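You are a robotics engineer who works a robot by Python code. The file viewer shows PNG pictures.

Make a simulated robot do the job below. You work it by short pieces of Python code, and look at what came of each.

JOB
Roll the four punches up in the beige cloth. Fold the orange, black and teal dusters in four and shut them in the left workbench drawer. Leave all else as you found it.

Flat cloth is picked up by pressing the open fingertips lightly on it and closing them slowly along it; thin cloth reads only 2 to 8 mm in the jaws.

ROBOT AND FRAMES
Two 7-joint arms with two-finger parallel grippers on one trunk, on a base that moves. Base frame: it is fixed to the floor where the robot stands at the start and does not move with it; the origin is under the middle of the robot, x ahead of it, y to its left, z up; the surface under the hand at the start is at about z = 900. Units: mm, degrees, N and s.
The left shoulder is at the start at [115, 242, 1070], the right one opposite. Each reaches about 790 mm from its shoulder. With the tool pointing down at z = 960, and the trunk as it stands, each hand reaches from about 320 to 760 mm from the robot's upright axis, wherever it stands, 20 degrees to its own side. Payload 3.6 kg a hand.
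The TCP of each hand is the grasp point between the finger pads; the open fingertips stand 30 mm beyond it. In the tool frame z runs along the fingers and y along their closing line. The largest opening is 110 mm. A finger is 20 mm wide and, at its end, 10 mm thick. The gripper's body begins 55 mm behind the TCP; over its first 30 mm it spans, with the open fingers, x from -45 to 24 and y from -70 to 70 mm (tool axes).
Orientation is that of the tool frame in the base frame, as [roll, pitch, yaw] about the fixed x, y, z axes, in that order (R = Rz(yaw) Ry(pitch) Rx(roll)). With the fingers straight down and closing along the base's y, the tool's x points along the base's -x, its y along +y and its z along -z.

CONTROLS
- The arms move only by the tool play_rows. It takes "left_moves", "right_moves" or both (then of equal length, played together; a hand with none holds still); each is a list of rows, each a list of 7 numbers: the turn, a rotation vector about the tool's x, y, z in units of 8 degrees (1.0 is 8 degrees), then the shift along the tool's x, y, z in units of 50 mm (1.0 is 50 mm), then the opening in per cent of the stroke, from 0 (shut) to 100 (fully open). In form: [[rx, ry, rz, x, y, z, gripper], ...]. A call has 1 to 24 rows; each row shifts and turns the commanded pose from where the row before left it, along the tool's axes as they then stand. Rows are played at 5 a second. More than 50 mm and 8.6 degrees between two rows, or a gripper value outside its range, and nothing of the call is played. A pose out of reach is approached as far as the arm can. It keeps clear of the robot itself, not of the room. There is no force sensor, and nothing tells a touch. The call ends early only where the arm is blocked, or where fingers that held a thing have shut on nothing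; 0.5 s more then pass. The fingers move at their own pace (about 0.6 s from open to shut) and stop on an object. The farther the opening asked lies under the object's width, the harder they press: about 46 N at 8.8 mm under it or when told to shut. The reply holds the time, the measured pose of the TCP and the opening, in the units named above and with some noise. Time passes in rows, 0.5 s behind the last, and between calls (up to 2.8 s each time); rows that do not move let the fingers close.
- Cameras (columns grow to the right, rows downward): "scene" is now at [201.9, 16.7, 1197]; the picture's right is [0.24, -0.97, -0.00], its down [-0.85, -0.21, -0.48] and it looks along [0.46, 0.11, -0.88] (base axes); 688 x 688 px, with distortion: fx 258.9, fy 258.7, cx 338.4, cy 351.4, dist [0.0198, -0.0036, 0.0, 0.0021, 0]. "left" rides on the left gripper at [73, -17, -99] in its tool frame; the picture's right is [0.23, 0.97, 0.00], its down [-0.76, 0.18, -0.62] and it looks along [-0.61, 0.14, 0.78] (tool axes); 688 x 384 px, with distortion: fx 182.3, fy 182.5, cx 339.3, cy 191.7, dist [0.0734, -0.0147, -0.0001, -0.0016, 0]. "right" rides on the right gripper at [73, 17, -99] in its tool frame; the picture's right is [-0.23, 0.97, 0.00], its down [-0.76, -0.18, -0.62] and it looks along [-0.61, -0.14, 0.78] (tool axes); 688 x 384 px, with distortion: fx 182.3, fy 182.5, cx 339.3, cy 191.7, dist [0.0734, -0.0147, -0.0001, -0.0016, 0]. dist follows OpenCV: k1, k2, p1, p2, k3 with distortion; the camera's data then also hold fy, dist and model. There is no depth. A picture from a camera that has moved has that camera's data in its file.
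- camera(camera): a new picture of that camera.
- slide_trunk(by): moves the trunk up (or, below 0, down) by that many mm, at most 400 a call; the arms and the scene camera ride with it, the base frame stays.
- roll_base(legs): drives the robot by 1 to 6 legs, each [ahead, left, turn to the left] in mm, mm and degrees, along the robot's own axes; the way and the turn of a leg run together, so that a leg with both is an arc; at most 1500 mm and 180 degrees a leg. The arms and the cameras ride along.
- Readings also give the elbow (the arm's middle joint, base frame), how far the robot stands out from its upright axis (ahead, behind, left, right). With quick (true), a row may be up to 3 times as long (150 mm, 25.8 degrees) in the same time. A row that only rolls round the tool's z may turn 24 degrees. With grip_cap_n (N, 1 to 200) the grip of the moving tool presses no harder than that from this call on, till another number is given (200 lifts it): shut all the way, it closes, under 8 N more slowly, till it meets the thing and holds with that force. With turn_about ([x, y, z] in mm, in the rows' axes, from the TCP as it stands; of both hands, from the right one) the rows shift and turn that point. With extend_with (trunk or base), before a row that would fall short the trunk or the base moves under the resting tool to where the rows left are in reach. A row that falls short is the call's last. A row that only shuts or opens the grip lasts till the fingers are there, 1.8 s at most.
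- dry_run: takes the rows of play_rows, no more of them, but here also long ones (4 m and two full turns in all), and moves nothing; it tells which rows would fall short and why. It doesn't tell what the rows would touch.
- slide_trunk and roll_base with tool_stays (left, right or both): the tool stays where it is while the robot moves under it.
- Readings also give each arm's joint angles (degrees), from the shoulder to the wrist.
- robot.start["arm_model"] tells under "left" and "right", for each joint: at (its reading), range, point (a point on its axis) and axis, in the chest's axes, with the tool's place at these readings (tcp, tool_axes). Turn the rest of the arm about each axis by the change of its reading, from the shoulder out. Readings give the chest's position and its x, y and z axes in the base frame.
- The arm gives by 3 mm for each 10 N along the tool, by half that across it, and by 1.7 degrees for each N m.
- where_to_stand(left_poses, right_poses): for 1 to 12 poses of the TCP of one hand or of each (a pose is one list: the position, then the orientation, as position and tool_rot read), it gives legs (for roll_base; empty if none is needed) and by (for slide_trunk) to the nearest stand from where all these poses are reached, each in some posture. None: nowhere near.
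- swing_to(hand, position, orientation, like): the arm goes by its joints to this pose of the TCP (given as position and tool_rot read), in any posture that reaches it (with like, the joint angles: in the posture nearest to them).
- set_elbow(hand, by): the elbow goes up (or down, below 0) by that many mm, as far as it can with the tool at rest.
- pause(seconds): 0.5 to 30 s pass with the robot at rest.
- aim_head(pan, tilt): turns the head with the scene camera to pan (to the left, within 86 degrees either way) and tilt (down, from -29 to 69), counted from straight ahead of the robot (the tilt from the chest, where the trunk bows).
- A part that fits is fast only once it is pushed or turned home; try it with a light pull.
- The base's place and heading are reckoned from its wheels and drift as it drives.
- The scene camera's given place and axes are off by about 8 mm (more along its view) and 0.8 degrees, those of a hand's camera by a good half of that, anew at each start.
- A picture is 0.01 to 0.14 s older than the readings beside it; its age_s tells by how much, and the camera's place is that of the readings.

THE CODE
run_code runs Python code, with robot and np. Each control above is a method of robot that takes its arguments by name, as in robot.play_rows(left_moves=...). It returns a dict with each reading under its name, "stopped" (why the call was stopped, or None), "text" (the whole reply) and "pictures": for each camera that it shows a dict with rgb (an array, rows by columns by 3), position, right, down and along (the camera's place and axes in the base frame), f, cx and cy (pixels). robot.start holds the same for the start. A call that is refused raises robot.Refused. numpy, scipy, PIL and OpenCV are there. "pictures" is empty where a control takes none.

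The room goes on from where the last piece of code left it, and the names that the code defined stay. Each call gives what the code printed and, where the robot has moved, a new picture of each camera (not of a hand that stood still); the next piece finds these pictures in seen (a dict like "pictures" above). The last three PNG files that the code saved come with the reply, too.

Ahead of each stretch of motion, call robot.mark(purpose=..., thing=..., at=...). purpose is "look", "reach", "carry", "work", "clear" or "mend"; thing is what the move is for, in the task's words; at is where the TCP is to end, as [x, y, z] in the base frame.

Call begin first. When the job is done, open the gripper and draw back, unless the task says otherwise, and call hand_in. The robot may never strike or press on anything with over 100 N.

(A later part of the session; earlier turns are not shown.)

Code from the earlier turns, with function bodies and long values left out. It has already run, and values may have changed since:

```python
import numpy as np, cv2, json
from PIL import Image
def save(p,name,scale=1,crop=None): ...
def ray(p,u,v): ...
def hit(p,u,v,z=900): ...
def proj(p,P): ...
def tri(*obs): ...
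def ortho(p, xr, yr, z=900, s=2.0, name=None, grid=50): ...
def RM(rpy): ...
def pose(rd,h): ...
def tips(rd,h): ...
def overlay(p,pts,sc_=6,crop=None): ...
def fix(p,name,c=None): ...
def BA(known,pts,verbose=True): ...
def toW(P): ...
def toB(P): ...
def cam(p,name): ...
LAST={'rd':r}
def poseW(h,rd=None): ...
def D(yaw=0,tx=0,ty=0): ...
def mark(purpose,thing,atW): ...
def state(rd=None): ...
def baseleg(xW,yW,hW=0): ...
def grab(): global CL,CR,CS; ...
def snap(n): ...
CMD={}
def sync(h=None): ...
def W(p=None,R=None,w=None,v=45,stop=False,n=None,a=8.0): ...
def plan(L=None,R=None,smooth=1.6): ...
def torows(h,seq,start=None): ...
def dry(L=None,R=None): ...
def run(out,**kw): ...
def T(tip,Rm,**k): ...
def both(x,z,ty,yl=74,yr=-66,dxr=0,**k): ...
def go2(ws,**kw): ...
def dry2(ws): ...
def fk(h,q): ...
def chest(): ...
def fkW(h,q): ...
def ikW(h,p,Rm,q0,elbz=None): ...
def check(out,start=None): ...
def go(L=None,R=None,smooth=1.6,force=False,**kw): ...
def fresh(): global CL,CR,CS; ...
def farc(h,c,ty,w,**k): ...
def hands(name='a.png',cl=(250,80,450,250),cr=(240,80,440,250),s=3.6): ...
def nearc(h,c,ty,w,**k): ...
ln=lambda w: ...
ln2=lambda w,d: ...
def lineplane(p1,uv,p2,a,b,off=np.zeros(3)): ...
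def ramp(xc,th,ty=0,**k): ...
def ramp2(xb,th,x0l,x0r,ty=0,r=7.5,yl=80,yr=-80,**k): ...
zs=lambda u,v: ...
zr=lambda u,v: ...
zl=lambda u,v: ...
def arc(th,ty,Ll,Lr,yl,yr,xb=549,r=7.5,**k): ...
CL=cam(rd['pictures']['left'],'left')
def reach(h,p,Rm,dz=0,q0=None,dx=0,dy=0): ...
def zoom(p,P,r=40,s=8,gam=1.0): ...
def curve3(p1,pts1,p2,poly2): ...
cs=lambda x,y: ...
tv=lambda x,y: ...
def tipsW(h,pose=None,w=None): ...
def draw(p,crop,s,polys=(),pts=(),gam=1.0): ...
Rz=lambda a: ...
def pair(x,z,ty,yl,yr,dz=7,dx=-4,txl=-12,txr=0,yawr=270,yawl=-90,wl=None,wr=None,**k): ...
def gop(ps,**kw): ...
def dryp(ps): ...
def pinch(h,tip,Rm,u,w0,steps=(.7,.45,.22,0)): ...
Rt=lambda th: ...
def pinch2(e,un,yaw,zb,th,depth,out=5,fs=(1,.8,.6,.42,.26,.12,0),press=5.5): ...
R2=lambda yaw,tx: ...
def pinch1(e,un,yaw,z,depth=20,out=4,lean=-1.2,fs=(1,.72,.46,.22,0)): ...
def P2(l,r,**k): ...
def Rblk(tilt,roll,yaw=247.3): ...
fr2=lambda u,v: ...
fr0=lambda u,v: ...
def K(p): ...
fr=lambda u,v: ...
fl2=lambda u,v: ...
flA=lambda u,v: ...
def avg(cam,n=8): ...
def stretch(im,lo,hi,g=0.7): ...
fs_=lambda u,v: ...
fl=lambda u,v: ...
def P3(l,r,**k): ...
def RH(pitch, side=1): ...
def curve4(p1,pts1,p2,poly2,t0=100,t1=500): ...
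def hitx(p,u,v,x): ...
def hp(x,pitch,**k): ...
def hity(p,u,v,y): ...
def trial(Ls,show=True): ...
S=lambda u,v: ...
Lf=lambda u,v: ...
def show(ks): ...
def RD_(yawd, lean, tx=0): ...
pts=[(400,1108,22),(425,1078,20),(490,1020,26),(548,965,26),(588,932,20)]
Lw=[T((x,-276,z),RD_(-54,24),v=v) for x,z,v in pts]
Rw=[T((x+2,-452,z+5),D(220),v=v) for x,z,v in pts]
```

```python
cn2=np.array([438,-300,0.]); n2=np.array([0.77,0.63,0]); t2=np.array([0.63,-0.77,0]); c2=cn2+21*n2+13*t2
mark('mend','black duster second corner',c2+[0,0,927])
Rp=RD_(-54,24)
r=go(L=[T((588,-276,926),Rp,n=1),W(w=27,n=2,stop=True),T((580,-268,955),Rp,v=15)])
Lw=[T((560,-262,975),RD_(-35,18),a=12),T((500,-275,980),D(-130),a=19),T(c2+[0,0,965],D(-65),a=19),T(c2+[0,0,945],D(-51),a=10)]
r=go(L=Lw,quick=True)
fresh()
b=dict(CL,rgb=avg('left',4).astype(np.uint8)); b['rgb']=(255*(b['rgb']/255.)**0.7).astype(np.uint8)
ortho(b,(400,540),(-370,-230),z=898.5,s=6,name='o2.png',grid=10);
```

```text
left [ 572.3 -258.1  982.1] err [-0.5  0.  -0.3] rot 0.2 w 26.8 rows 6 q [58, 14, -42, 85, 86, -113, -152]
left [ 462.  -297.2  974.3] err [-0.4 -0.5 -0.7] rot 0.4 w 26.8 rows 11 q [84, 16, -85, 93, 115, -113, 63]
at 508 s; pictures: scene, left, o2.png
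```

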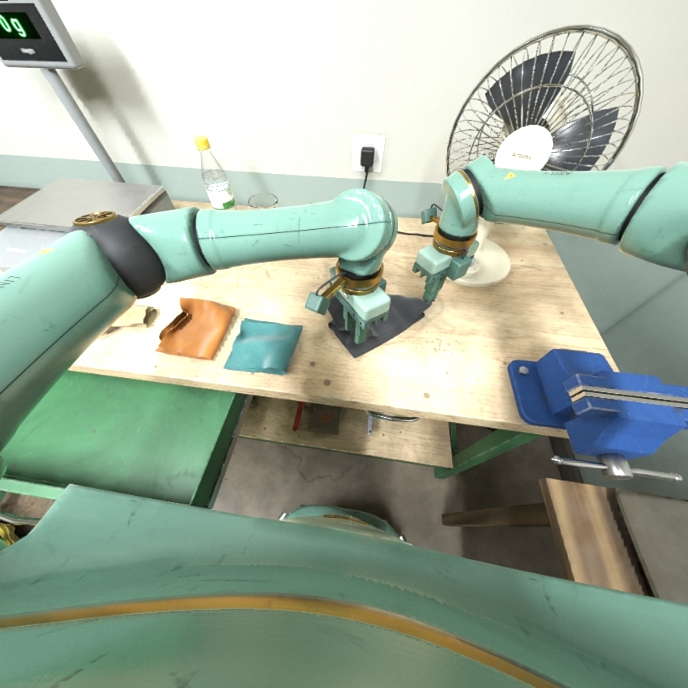

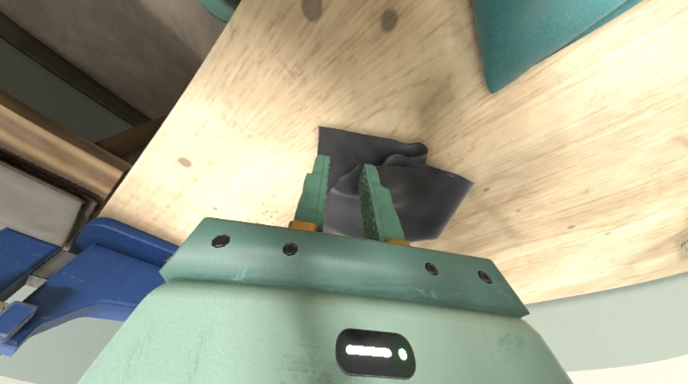

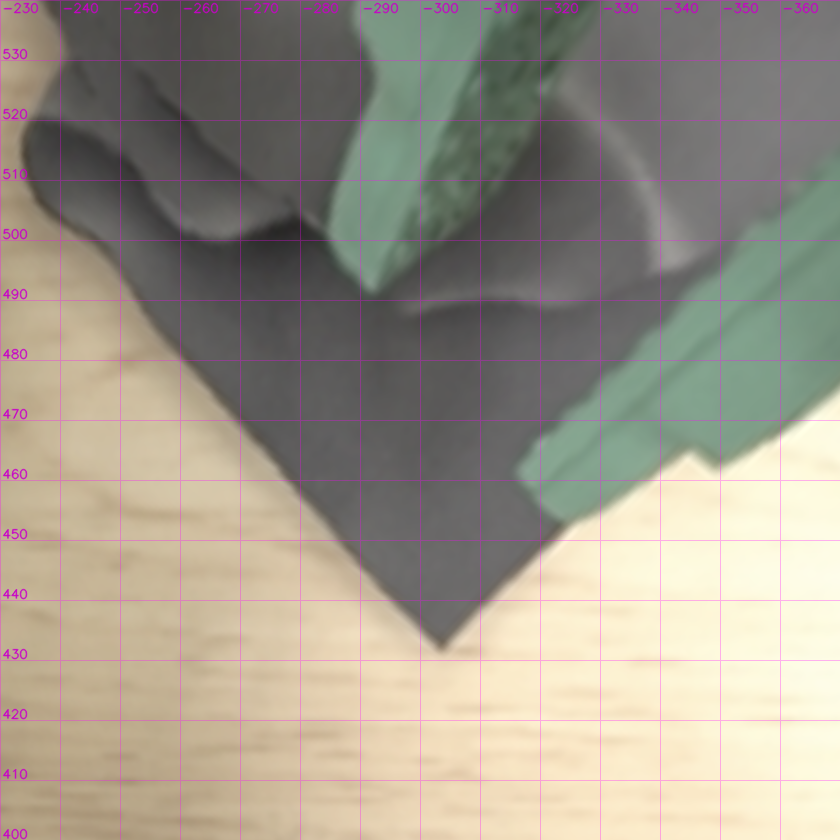

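```python
cn2=np.array([431.5,-303.5,0.]); n2=np.array([0.72,0.69,0]); t2=np.array([0.69,-0.72,0]); c2=cn2+20.5*n2+13*t2
Rm=D(-46)
r=go(L=[T(c2+[0,0,912],Rm,v=22),T(c2+[0,0,895.6],Rm,v=9,stop=True)]+[W(w=w,n=1) for w in(22,17,12,7,0)]+[W(n=2)],smooth=0,grip_cap_n=30)
fresh(); Image.fromarray(np.hstack([draw(CL,(280,100,400,220),6,gam=.7),draw(CS,(300,270,420,390),6)])).save('a.png')
```

```text
NOTE ['stopped in row 8 (left hand): the held thing left the tool; the commanded pose is now the measured one']
STOPPED stopped in row 8 (left hand): the held thing left the tool; the commanded pose is now the measured one
left [ 455.4 -299.6  928.9] yaw,tx,ty [-46.1  -0.   -0.1] w 7.0 q [80, 16, -87, 92, 108, -108, 65] elb [ 359.  -27. 1134.]
right [ 590.3 -452.8  966.6] yaw,tx,ty [-140.    -0.1    0.1] w 1.8 q [100, 15, -112, 62, -102, 88, -22] elb [ 369. -624. 1232.]
t 511.2 stopped stopped in row 8 (left hand): the held thing left the tool; the commanded pose is now the measured one base [-73.0, -453.6, -6.3] chest [  43. -323. 1224.]
Traceback (most recent call last):
  File "code288", line 3, in <module>
    r=go(L=[T(c2+[0,0,912],Rm,v=22),T(c2+[0,0,895.6],Rm,v=9,stop=True)]+[W(w=w,n=1) for w in(22,17,12,7,0)]+[W(n=2)],smooth=0,grip_cap_n=30)
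  File "code30", line 11, in go
    return run(out,**kw)
  File "code11", line 12, in run
    print('STOPPED',rd['stopped']); sync(); state(); raise RuntimeError('stopped')
                                                     ^^^^^^^^^^^^^^^^^^^^^^^^^^^^^
RuntimeError: stopped
at 511 s; pictures: scene, left
```

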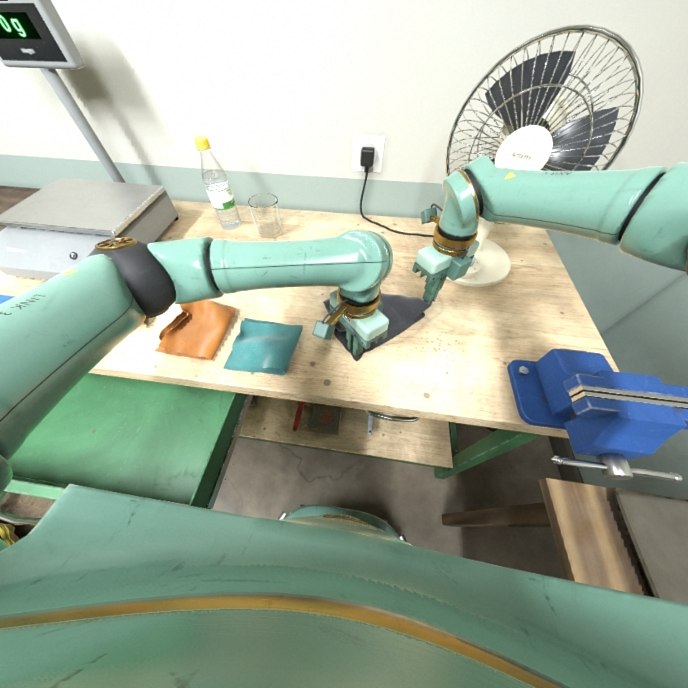

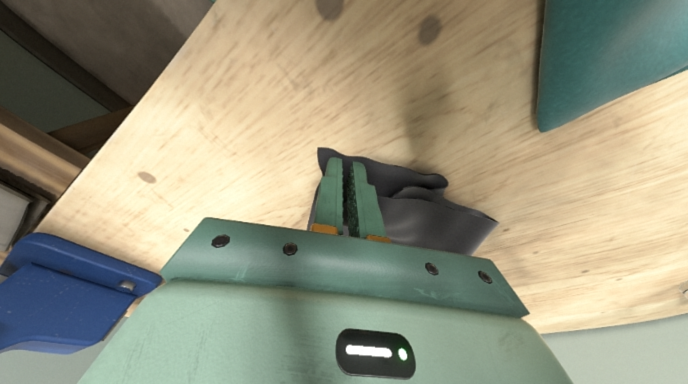

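```python
fresh(); Image.fromarray(np.hstack([draw(dict(CL,rgb=avg('left',4)),(290,120,400,230),8,gam=.6),draw(dict(CS,rgb=avg('scene',4)),(325,310,380,365),16,gam=.7)])).save('a.png'); print(CMD['left'][0],CMD['left'][2]); print(LAST['rd']['text'])
```

```text
[ 455.4 -299.6  928.9] 0.0
t: 511.2
left_position: [382.8, -474.1, 928.9]
left_tool_rot: [179.9, 0.1, 128.1]
left_gripper_width: 7.0
left_joint angles: [79.6, 15.9, -87.1, 92.1, 107.8, -107.8, 64.8]
left_elbow: [314.8, -192.9, 1134.0]
right_position: [501.5, -640.1, 966.6]
right_tool_rot: [180.0, 0.1, 34.2]
right_gripper_width: 1.8
right_joint angles: [100.3, 15.4, -111.6, 61.9, -102.5, 87.7, -22.0]
right_elbow: [264.0, -787.9, 1232.1]
left joints allow a turn about the tool's z of: [250.0, -110.0]
trunk travel left (down, up): [-338.0, 425.0]
robot x, y, heading: [-73.0, -453.6, -6.3]
stands out: [680.0, 300.0, 360.0, 380.0]
chest position: [-29.7, -456.1, 1224.3]
chest axes: [[0.9875, -0.1069, -0.1161], [0.1076, 0.9942, 0.0], [0.1154, -0.0125, 0.9932]]
head pan, tilt: [7.9, 55.9]
stopped in row 8 (left hand): the held thing left the tool; the commanded pose is now the measured one
at 511 s; pictures: a.png
```

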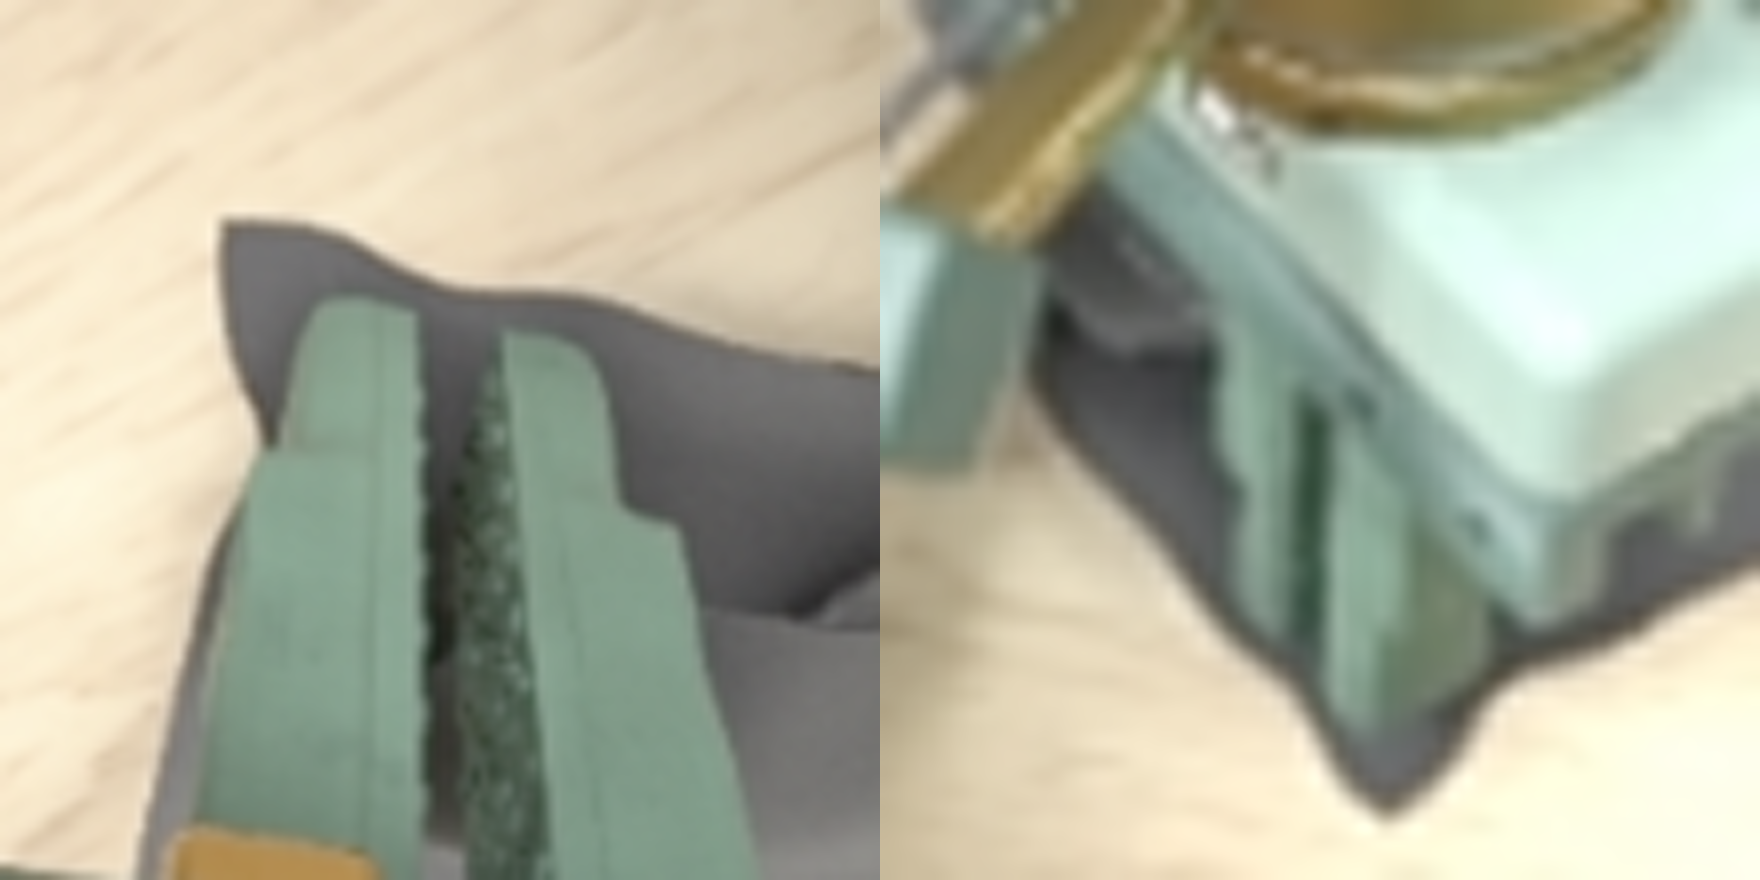

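```python
r=go(L=[W(w=0,n=2,stop=True),T((458,-302,925),D(-47),v=10)],grip_cap_n=30)
fresh(); Image.fromarray(np.hstack([draw(dict(CL,rgb=avg('left',4)),(290,120,400,230),8,gam=.6),draw(dict(CS,rgb=avg('scene',4)),(325,310,380,365),16,gam=.7)])).save('a.png')
```

```text
left [ 457.8 -301.9  955. ] err [-0.2  0.1  0. ] rot 0.2 w 0.0 rows 5 q [83, 16, -87, 93, 112, -110, 66]
at 517 s; pictures: scene, left, a.png
```

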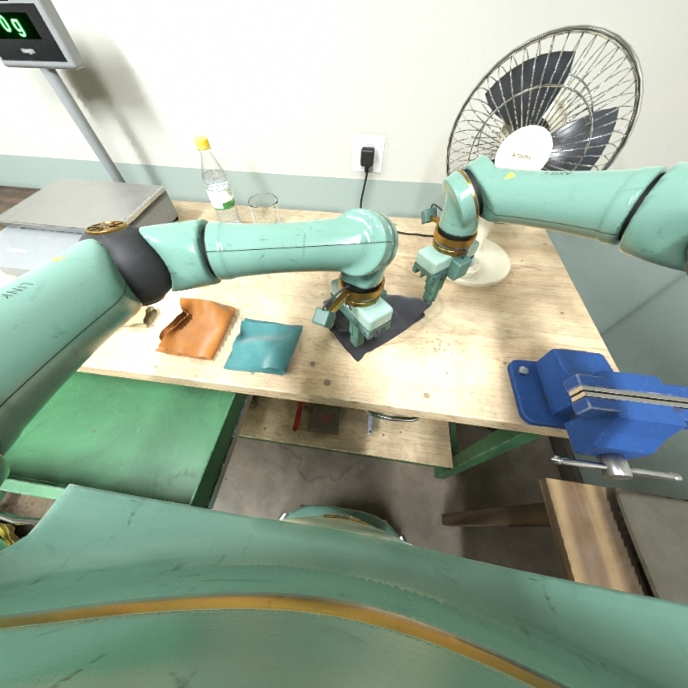

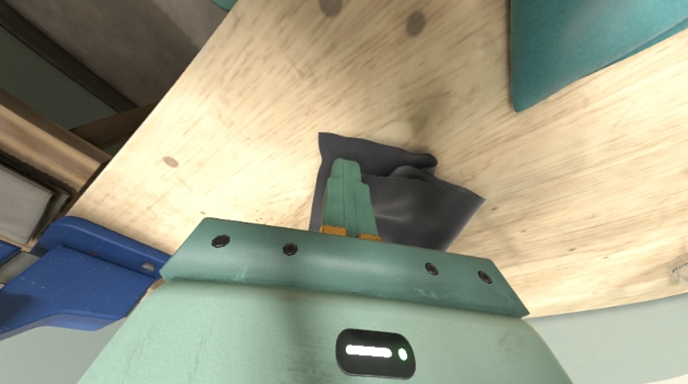

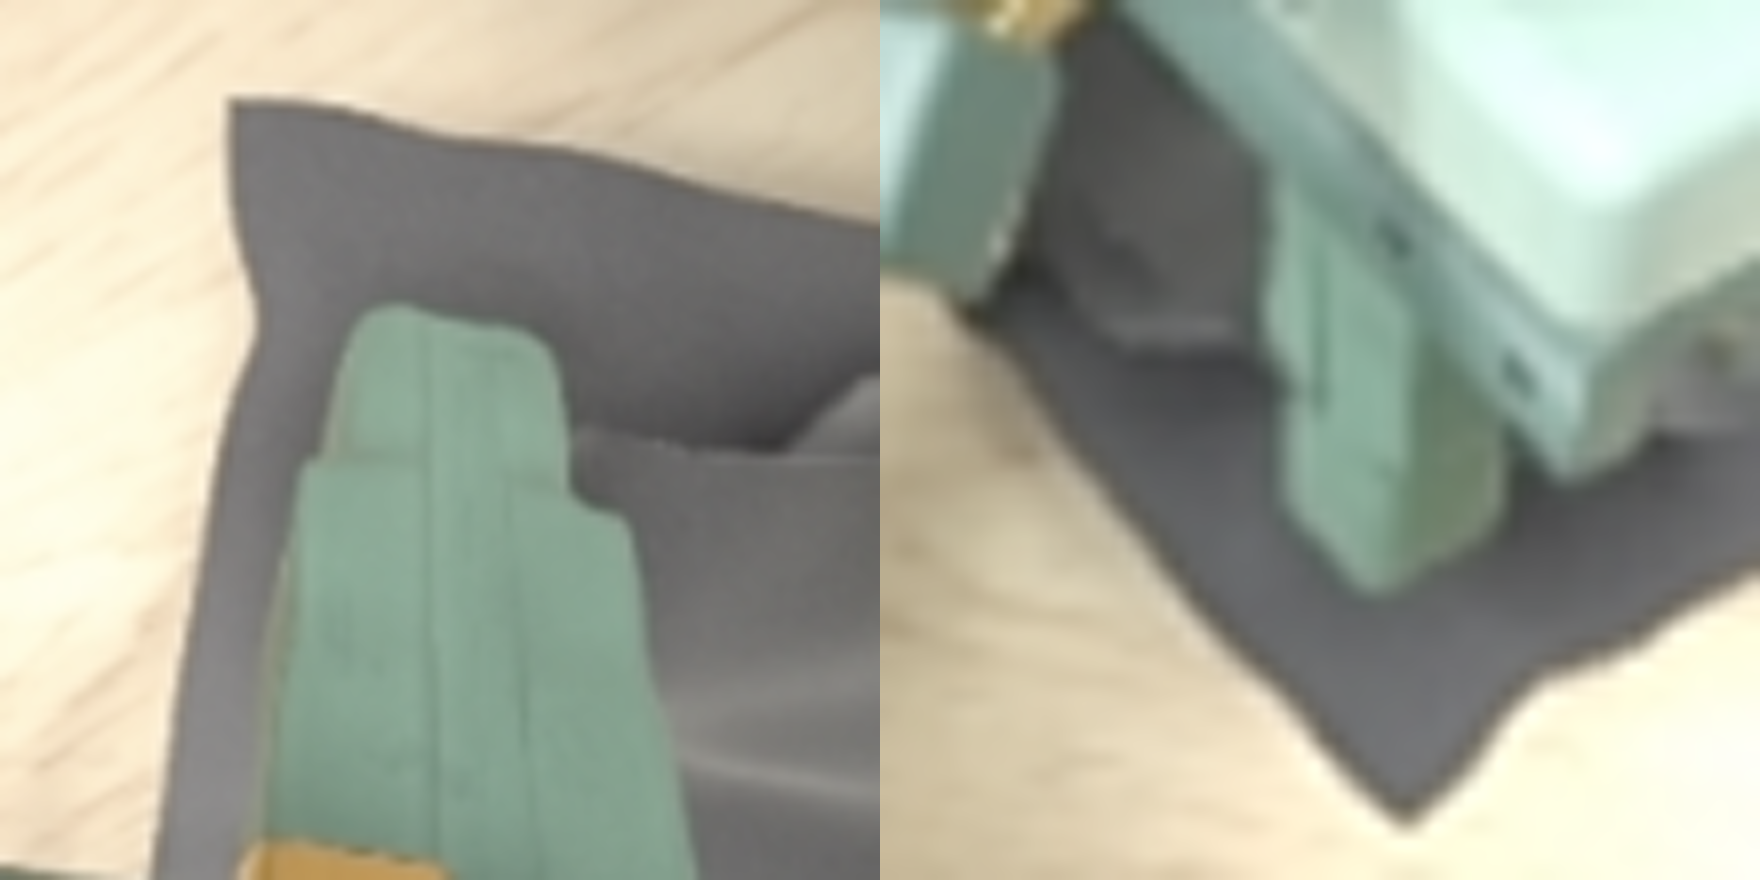

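```python
b=dict(CL,rgb=avg('left',4).astype(np.uint8)); b['rgb']=(255*(b['rgb']/255.)**0.7).astype(np.uint8)
ortho(b,(400,540),(-370,-230),z=899,s=6,name='o2.png',grid=10);
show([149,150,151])
```

```text
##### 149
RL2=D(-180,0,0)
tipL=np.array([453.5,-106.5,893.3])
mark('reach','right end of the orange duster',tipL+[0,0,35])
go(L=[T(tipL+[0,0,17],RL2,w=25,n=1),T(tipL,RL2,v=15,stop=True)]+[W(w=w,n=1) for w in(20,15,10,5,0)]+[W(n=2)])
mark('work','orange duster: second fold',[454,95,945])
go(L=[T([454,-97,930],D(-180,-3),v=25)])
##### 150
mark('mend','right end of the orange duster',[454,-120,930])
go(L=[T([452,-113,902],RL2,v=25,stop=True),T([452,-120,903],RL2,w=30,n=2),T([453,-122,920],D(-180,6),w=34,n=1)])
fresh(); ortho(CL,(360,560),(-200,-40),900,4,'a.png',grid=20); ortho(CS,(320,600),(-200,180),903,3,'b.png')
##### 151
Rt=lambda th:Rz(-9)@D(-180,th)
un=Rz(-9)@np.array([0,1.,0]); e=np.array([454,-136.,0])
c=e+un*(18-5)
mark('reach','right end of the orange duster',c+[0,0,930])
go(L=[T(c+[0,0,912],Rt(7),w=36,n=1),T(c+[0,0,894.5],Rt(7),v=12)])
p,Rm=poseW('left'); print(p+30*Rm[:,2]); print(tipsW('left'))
at 517 s; pictures: o2.png
```

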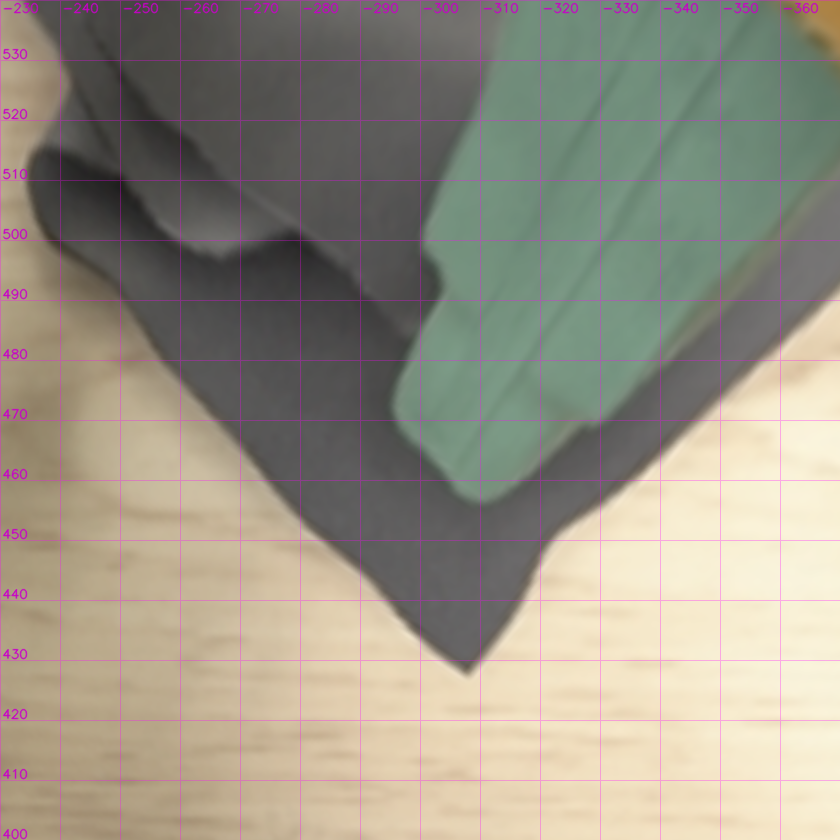

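```python
cn2=np.array([427.5,-308,0.]); n2=np.array([0.717,0.697,0]); t2=np.array([0.697,-0.717,0]); c2=cn2+29.5*n2+13*t2
Rm=D(-46)
mark('mend','black duster second corner',c2+[0,0,927])
try:
    r=go(L=[T(c2+[0,0,912],Rm,w=38,n=2),T(c2+[0,0,896.2],Rm,v=9,stop=True)]+[W(w=w,n=1) for w in(34,29,24,19,14,9,4,0)]+[W(n=2)],smooth=0,grip_cap_n=30)
except RuntimeError as ex: print(ex)
fresh(); Image.fromarray(np.hstack([draw(dict(CL,rgb=avg('left',4)),(290,120,400,230),8,gam=.6),draw(dict(CS,rgb=avg('scene',4)),(325,310,380,365),16,gam=.7)])).save('a.png')
```

```text
left [ 457.4 -297.5  928.9] err [-0.3 -0.7  2.7] rot 0.4 w 2.4 rows 14 q [80, 16, -87, 92, 108, -107, 64]
at 527 s; pictures: scene, left, a.png
```

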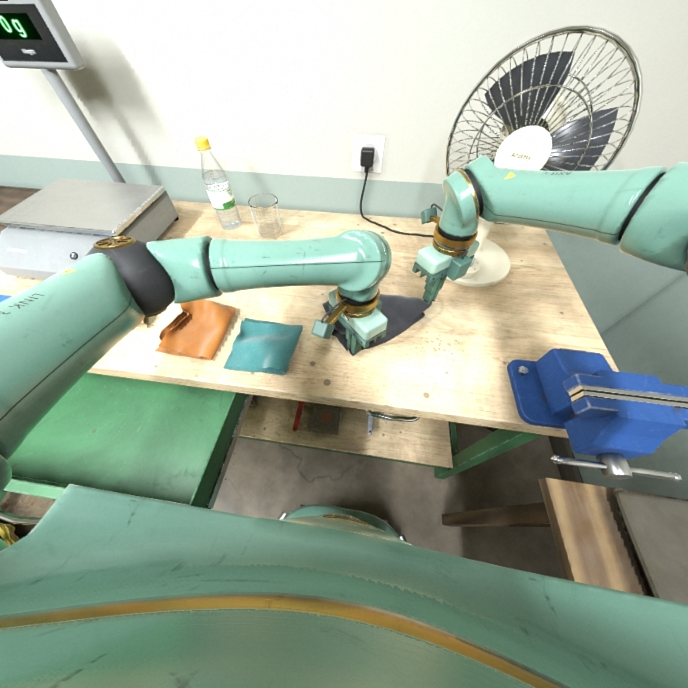

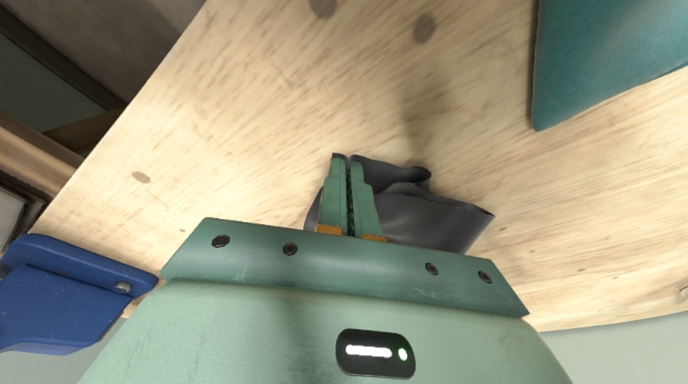

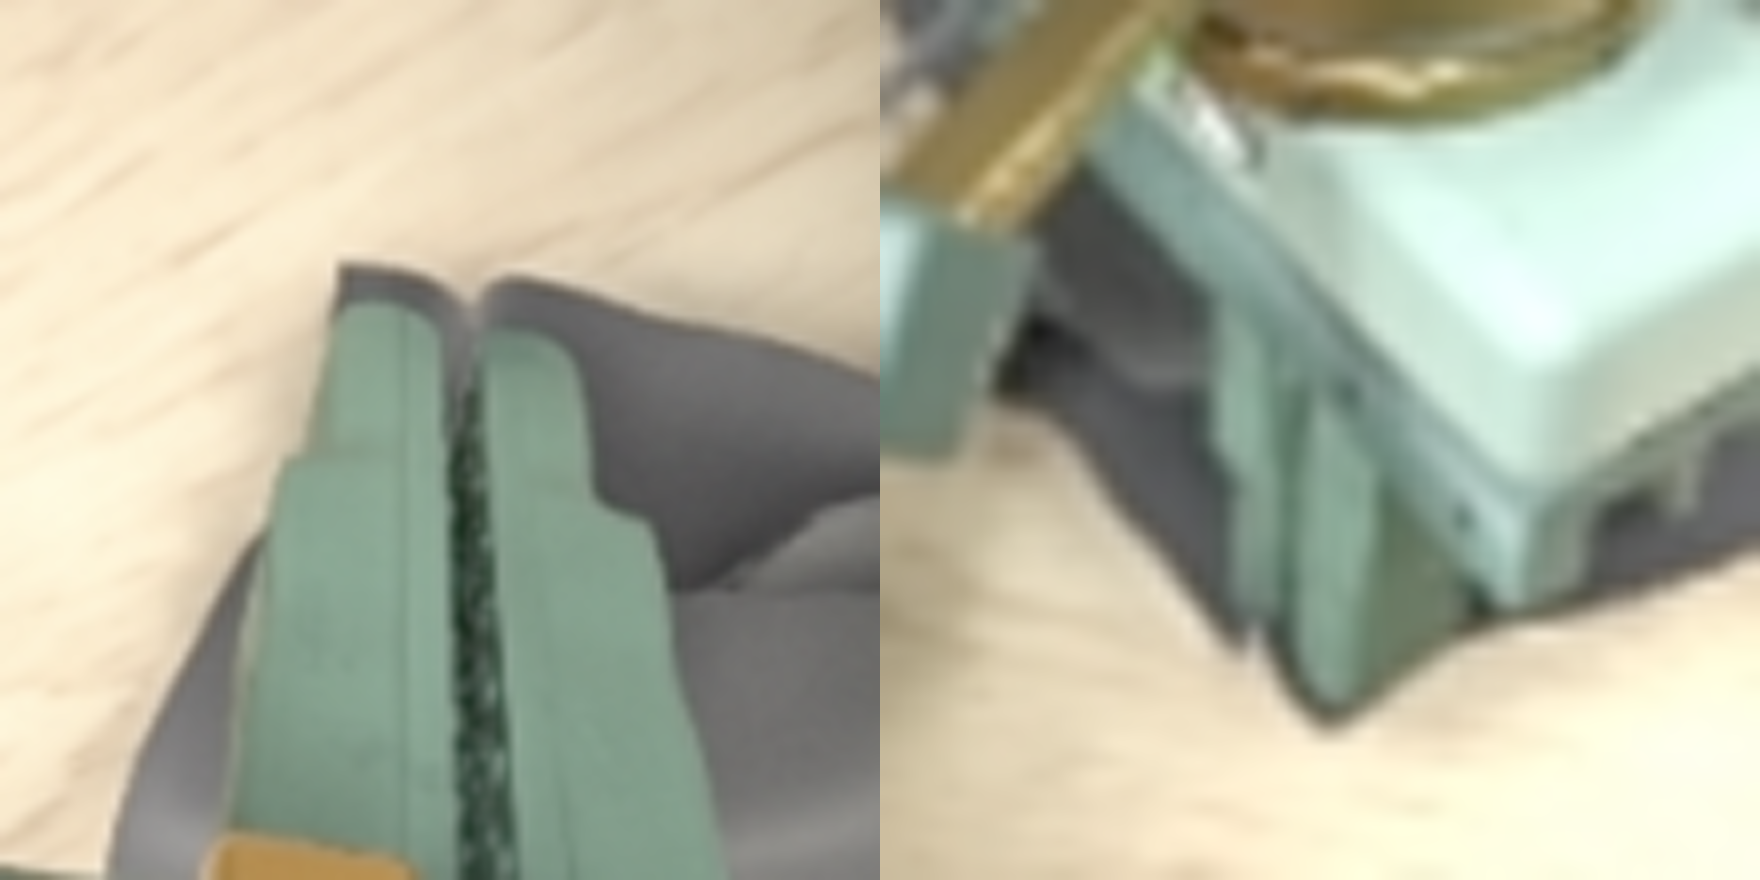

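```python
mark('mend','black duster: spread it between both hands',np.array([300,-220,1190]))
r=go(L=[T((457,-296,930),D(-48),v=12)],R=[T((585,-452,955),D(224),v=12)])
print(LAST['rd']['left_gripper_width'])
Lw=[T((452,-275,1000),D(-60,-4),v=26),T((425,-240,1085),D(-76,-8),v=28),T((375,-222,1150),D(-87,-10,4),v=28),T((305,-220,1160),D(-90,-12,8),v=24)]
Rw=[T((545,-458,1015),D(238),v=26),T((470,-452,1098),D(255),v=28),T((382,-447,1162),D(267,0,4),v=28),T((303,-447,1172),D(270,0,8),v=24)]
r=go(L=Lw,R=Rw); robot.pause(seconds=1.0)
fresh()
Image.fromarray(draw(CS,(170,200,560,480),2.8,gam=0.7)).save('s.png')
```

```text
left [ 457.  -296.1  960.3] err [-0.  -0.1  0.3] rot 0.2 w 2.4 rows 3 q [84, 17, -87, 94, 113, -110, 65]
right [ 584.8 -451.8  985.3] err [-0.2  0.2  0.3] rot 0.1 w 1.8 rows 3 q [103, 17, -112, 65, -102, 89, -25]
2.4
left [ 307.5 -213.8 1188.5] err [-1.6 -0.1 -0.6] rot 0.2 w 2.4 rows 14 q [106, 40, -68, 127, 160, -117, 44]
right [ 306.7 -447.4 1201.3] err [-0.5 -0.4 -0.4] rot 0.3 w 1.8 rows 14 q [133, 37, -96, 123, -84, 109, -41]
at 533 s; pictures: scene, right, left, s.png
```

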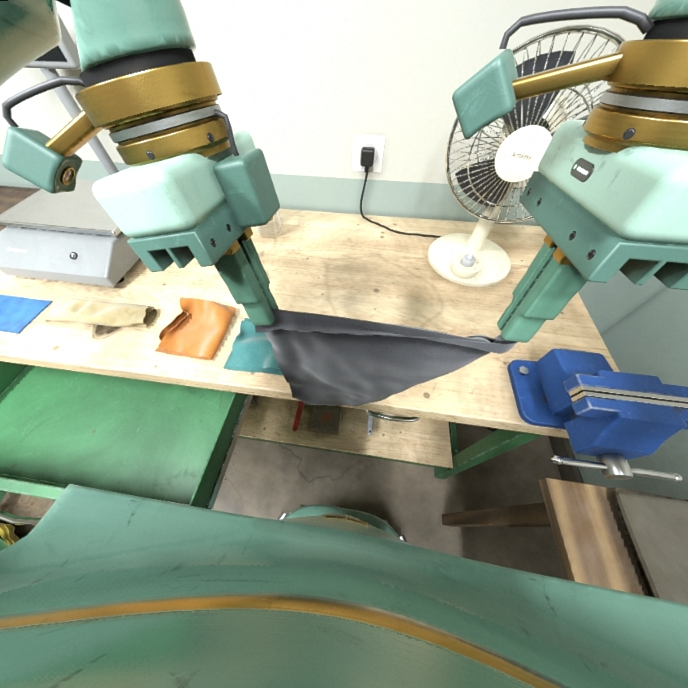

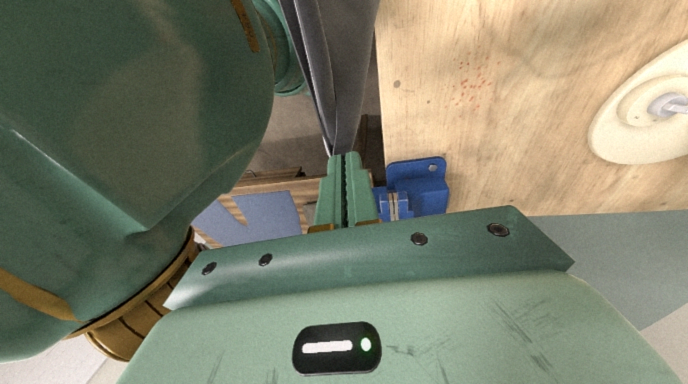

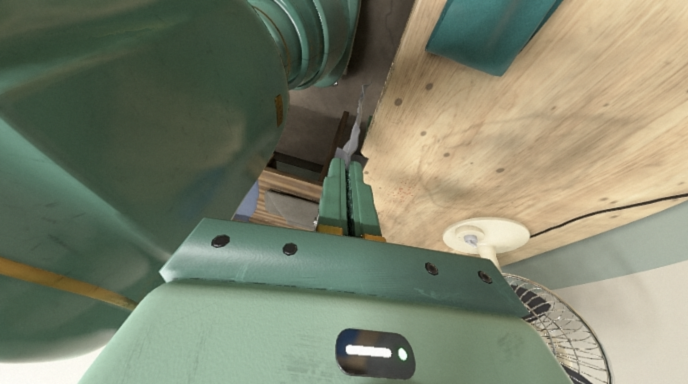

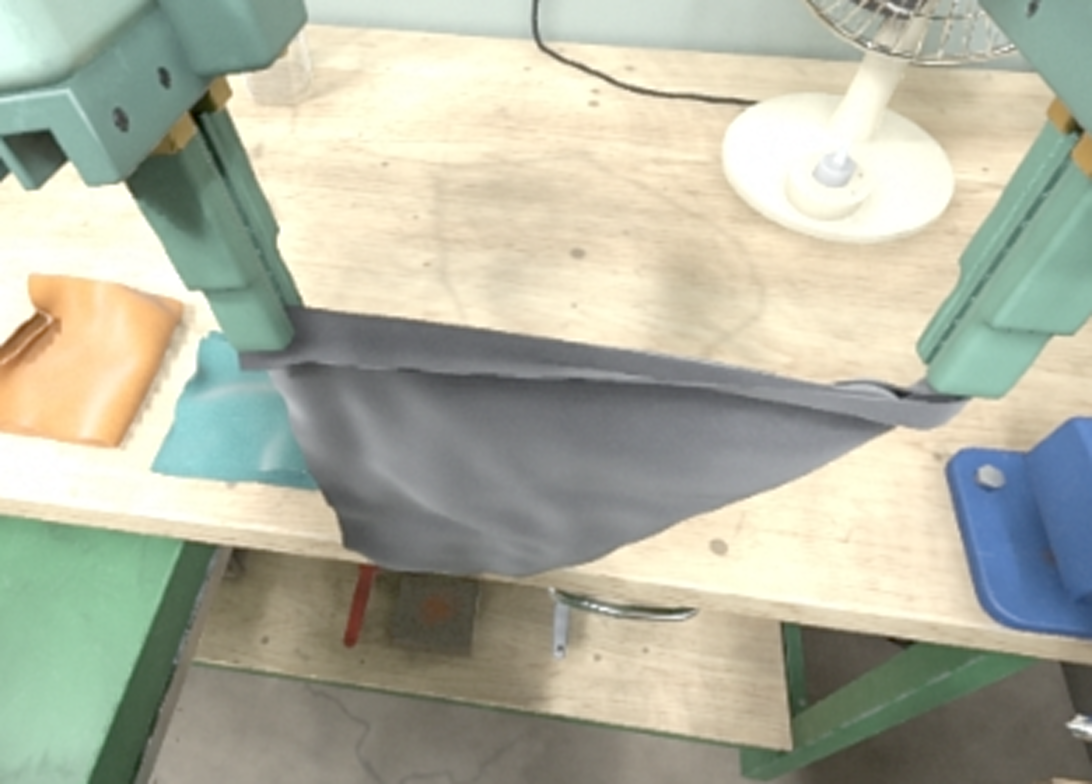

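```python
a=dict(CS,rgb=avg('scene',5).astype(np.uint8)); b=dict(CL,rgb=avg('left',4).astype(np.uint8)); c=dict(CR,rgb=avg('right',6).astype(np.uint8))
quad=[(305,-207,1160),(303,-460,1172),(303,-460,945),(305,-207,945)]
Image.fromarray(draw(a,(240,290,540,430),4.5,polys=[quad],gam=0.6)).save('s.png')
Image.fromarray(np.hstack([draw(c,(250,0,420,200),5,gam=0.5),draw(b,(300,50,410,200+50),5,gam=0.5)])).save('a.png')
```

```text
at 535 s; pictures: s.png, a.png
```

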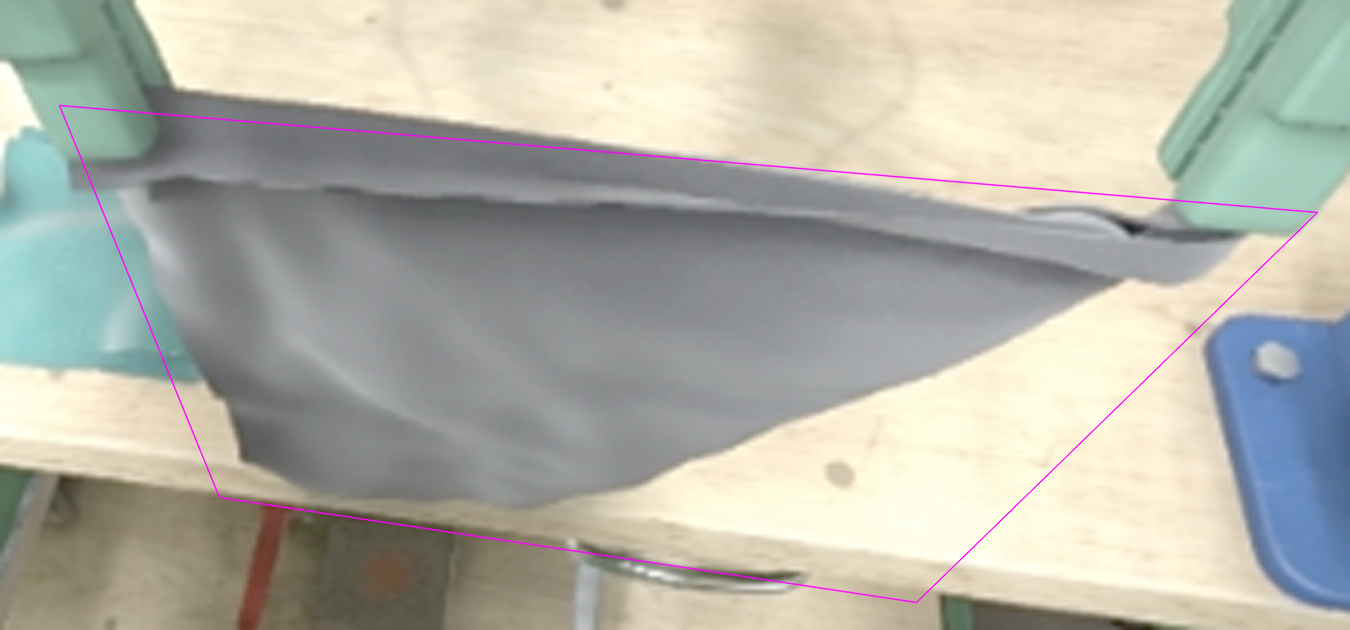

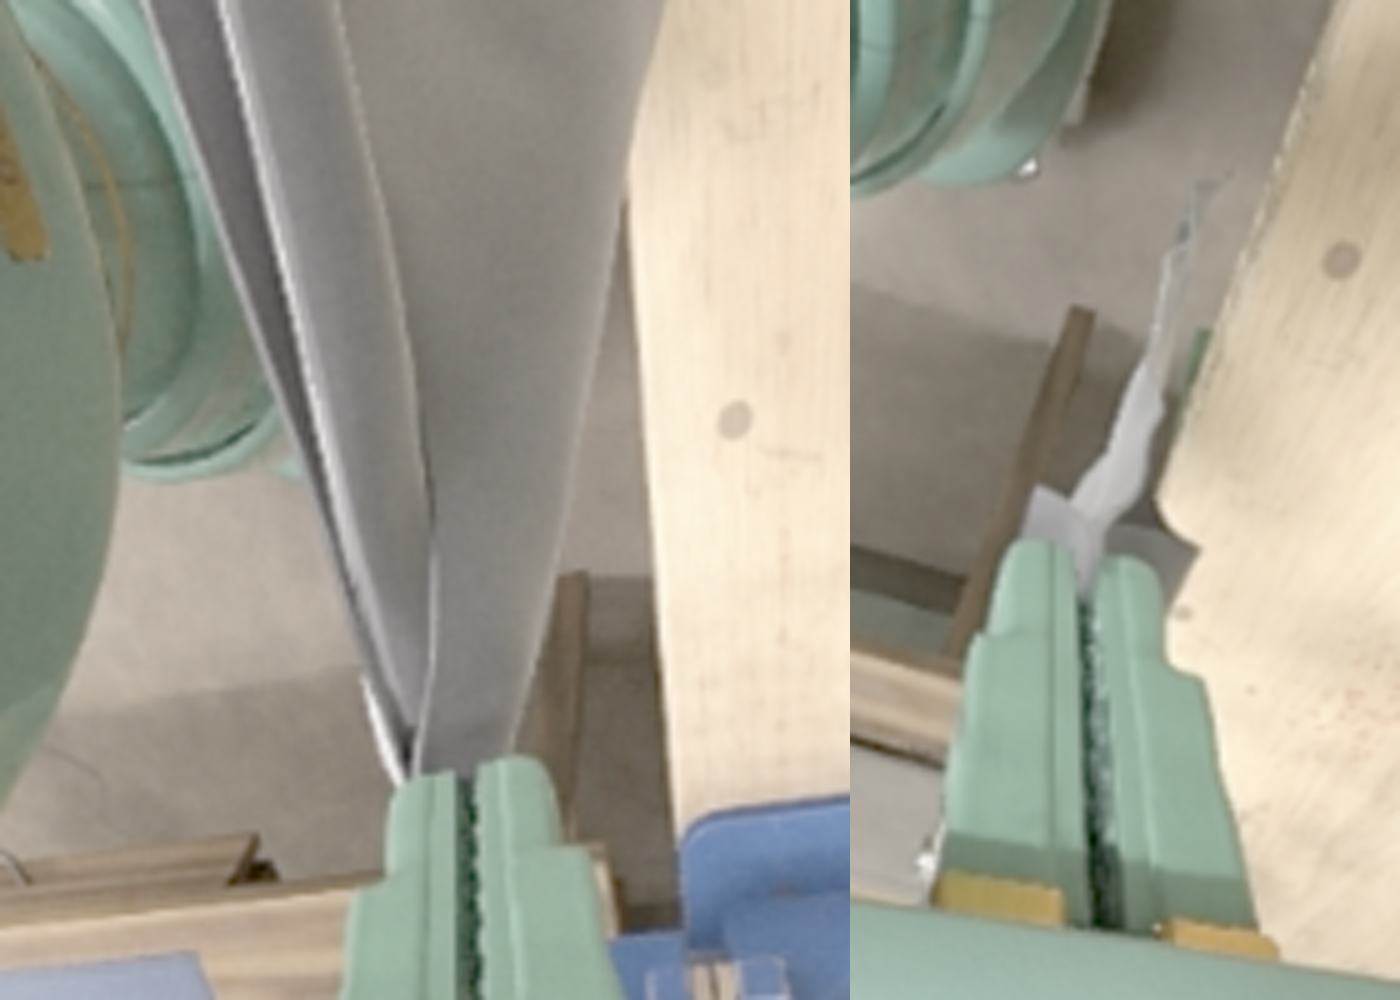

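```python
def trialR(Rs):
    out=plan(None,Rs,1.6); ok=check(out); print(len(out['right']),ok); return ok
for yw in (60,40,20,0):
    print(yw); trialR([T((303,-447,1172),D(y_,0,0),a=12) for y_ in (200,130,yw)])
print([l for l in LAST['rd']['text'].split('\n') if 'allow' in l])
```

```text
60
18 True
40
20 True
20
DRY: right hand would fall short: row 20, 21 (row 20: joint 6, 7 at its end (1 is at the shoulder); short by 2.0 mm and 7.0 degrees; another posture of the arm reaches the last pose; with extend_with the robot looks for a place from which the rows are in reach)
21 False
0
DRY: right hand would fall short: row 20, 21, 22, 23 (row 20: joint 6, 7 at its end (1 is at the shoulder); short by 1.0 mm and 4.0 degrees; another posture of the arm reaches the last pose; with extend_with the robot looks for a place from which the rows are in reach)
23 False
["left joints allow a turn about the tool's z of: [220.0, -170.0]", "right joints allow a turn about the tool's z of: [230.0, -130.0]"]
at 535 s; pictures: scene
```

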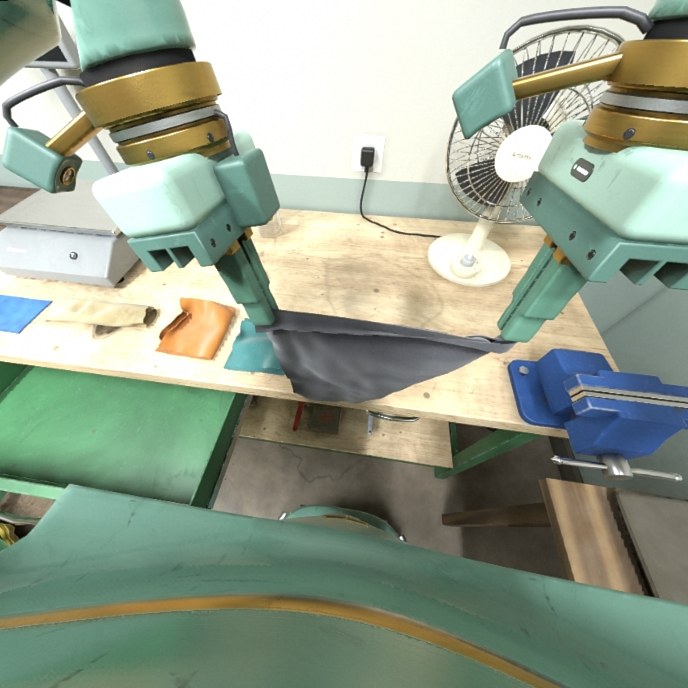

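```python
mark('mend','black duster: unwind its right corner',np.array([303,-425,1202]))
r=go(R=[T((303,-432,1172),D(215,0,5),a=12),T((303,-422,1172),D(135,0,2),a=14),T((303,-422,1172),D(55,0,0),a=12)],quick=True); robot.pause(seconds=1.0)
fresh()
quad=[(305,-207,1160),(303,-460,1172),(303,-460,945),(305,-207,945)]
Image.fromarray(draw(CS,(240,290,540,450),4.5,polys=[quad],gam=0.6)).save('s.png')
Image.fromarray(np.hstack([draw(CR,(250,0,420,250),4,gam=0.5),draw(CL,(280,0,430,250),4,gam=0.5)])).save('a.png')
```

```text
right [ 303.6 -421.9 1201.6] err [ 0.6  0.1 -0.4] rot 0.3 w 1.6 rows 17 q [163, 24, -123, 125, -58, 78, 172]
at 540 s; pictures: scene, right, s.png, a.png
```

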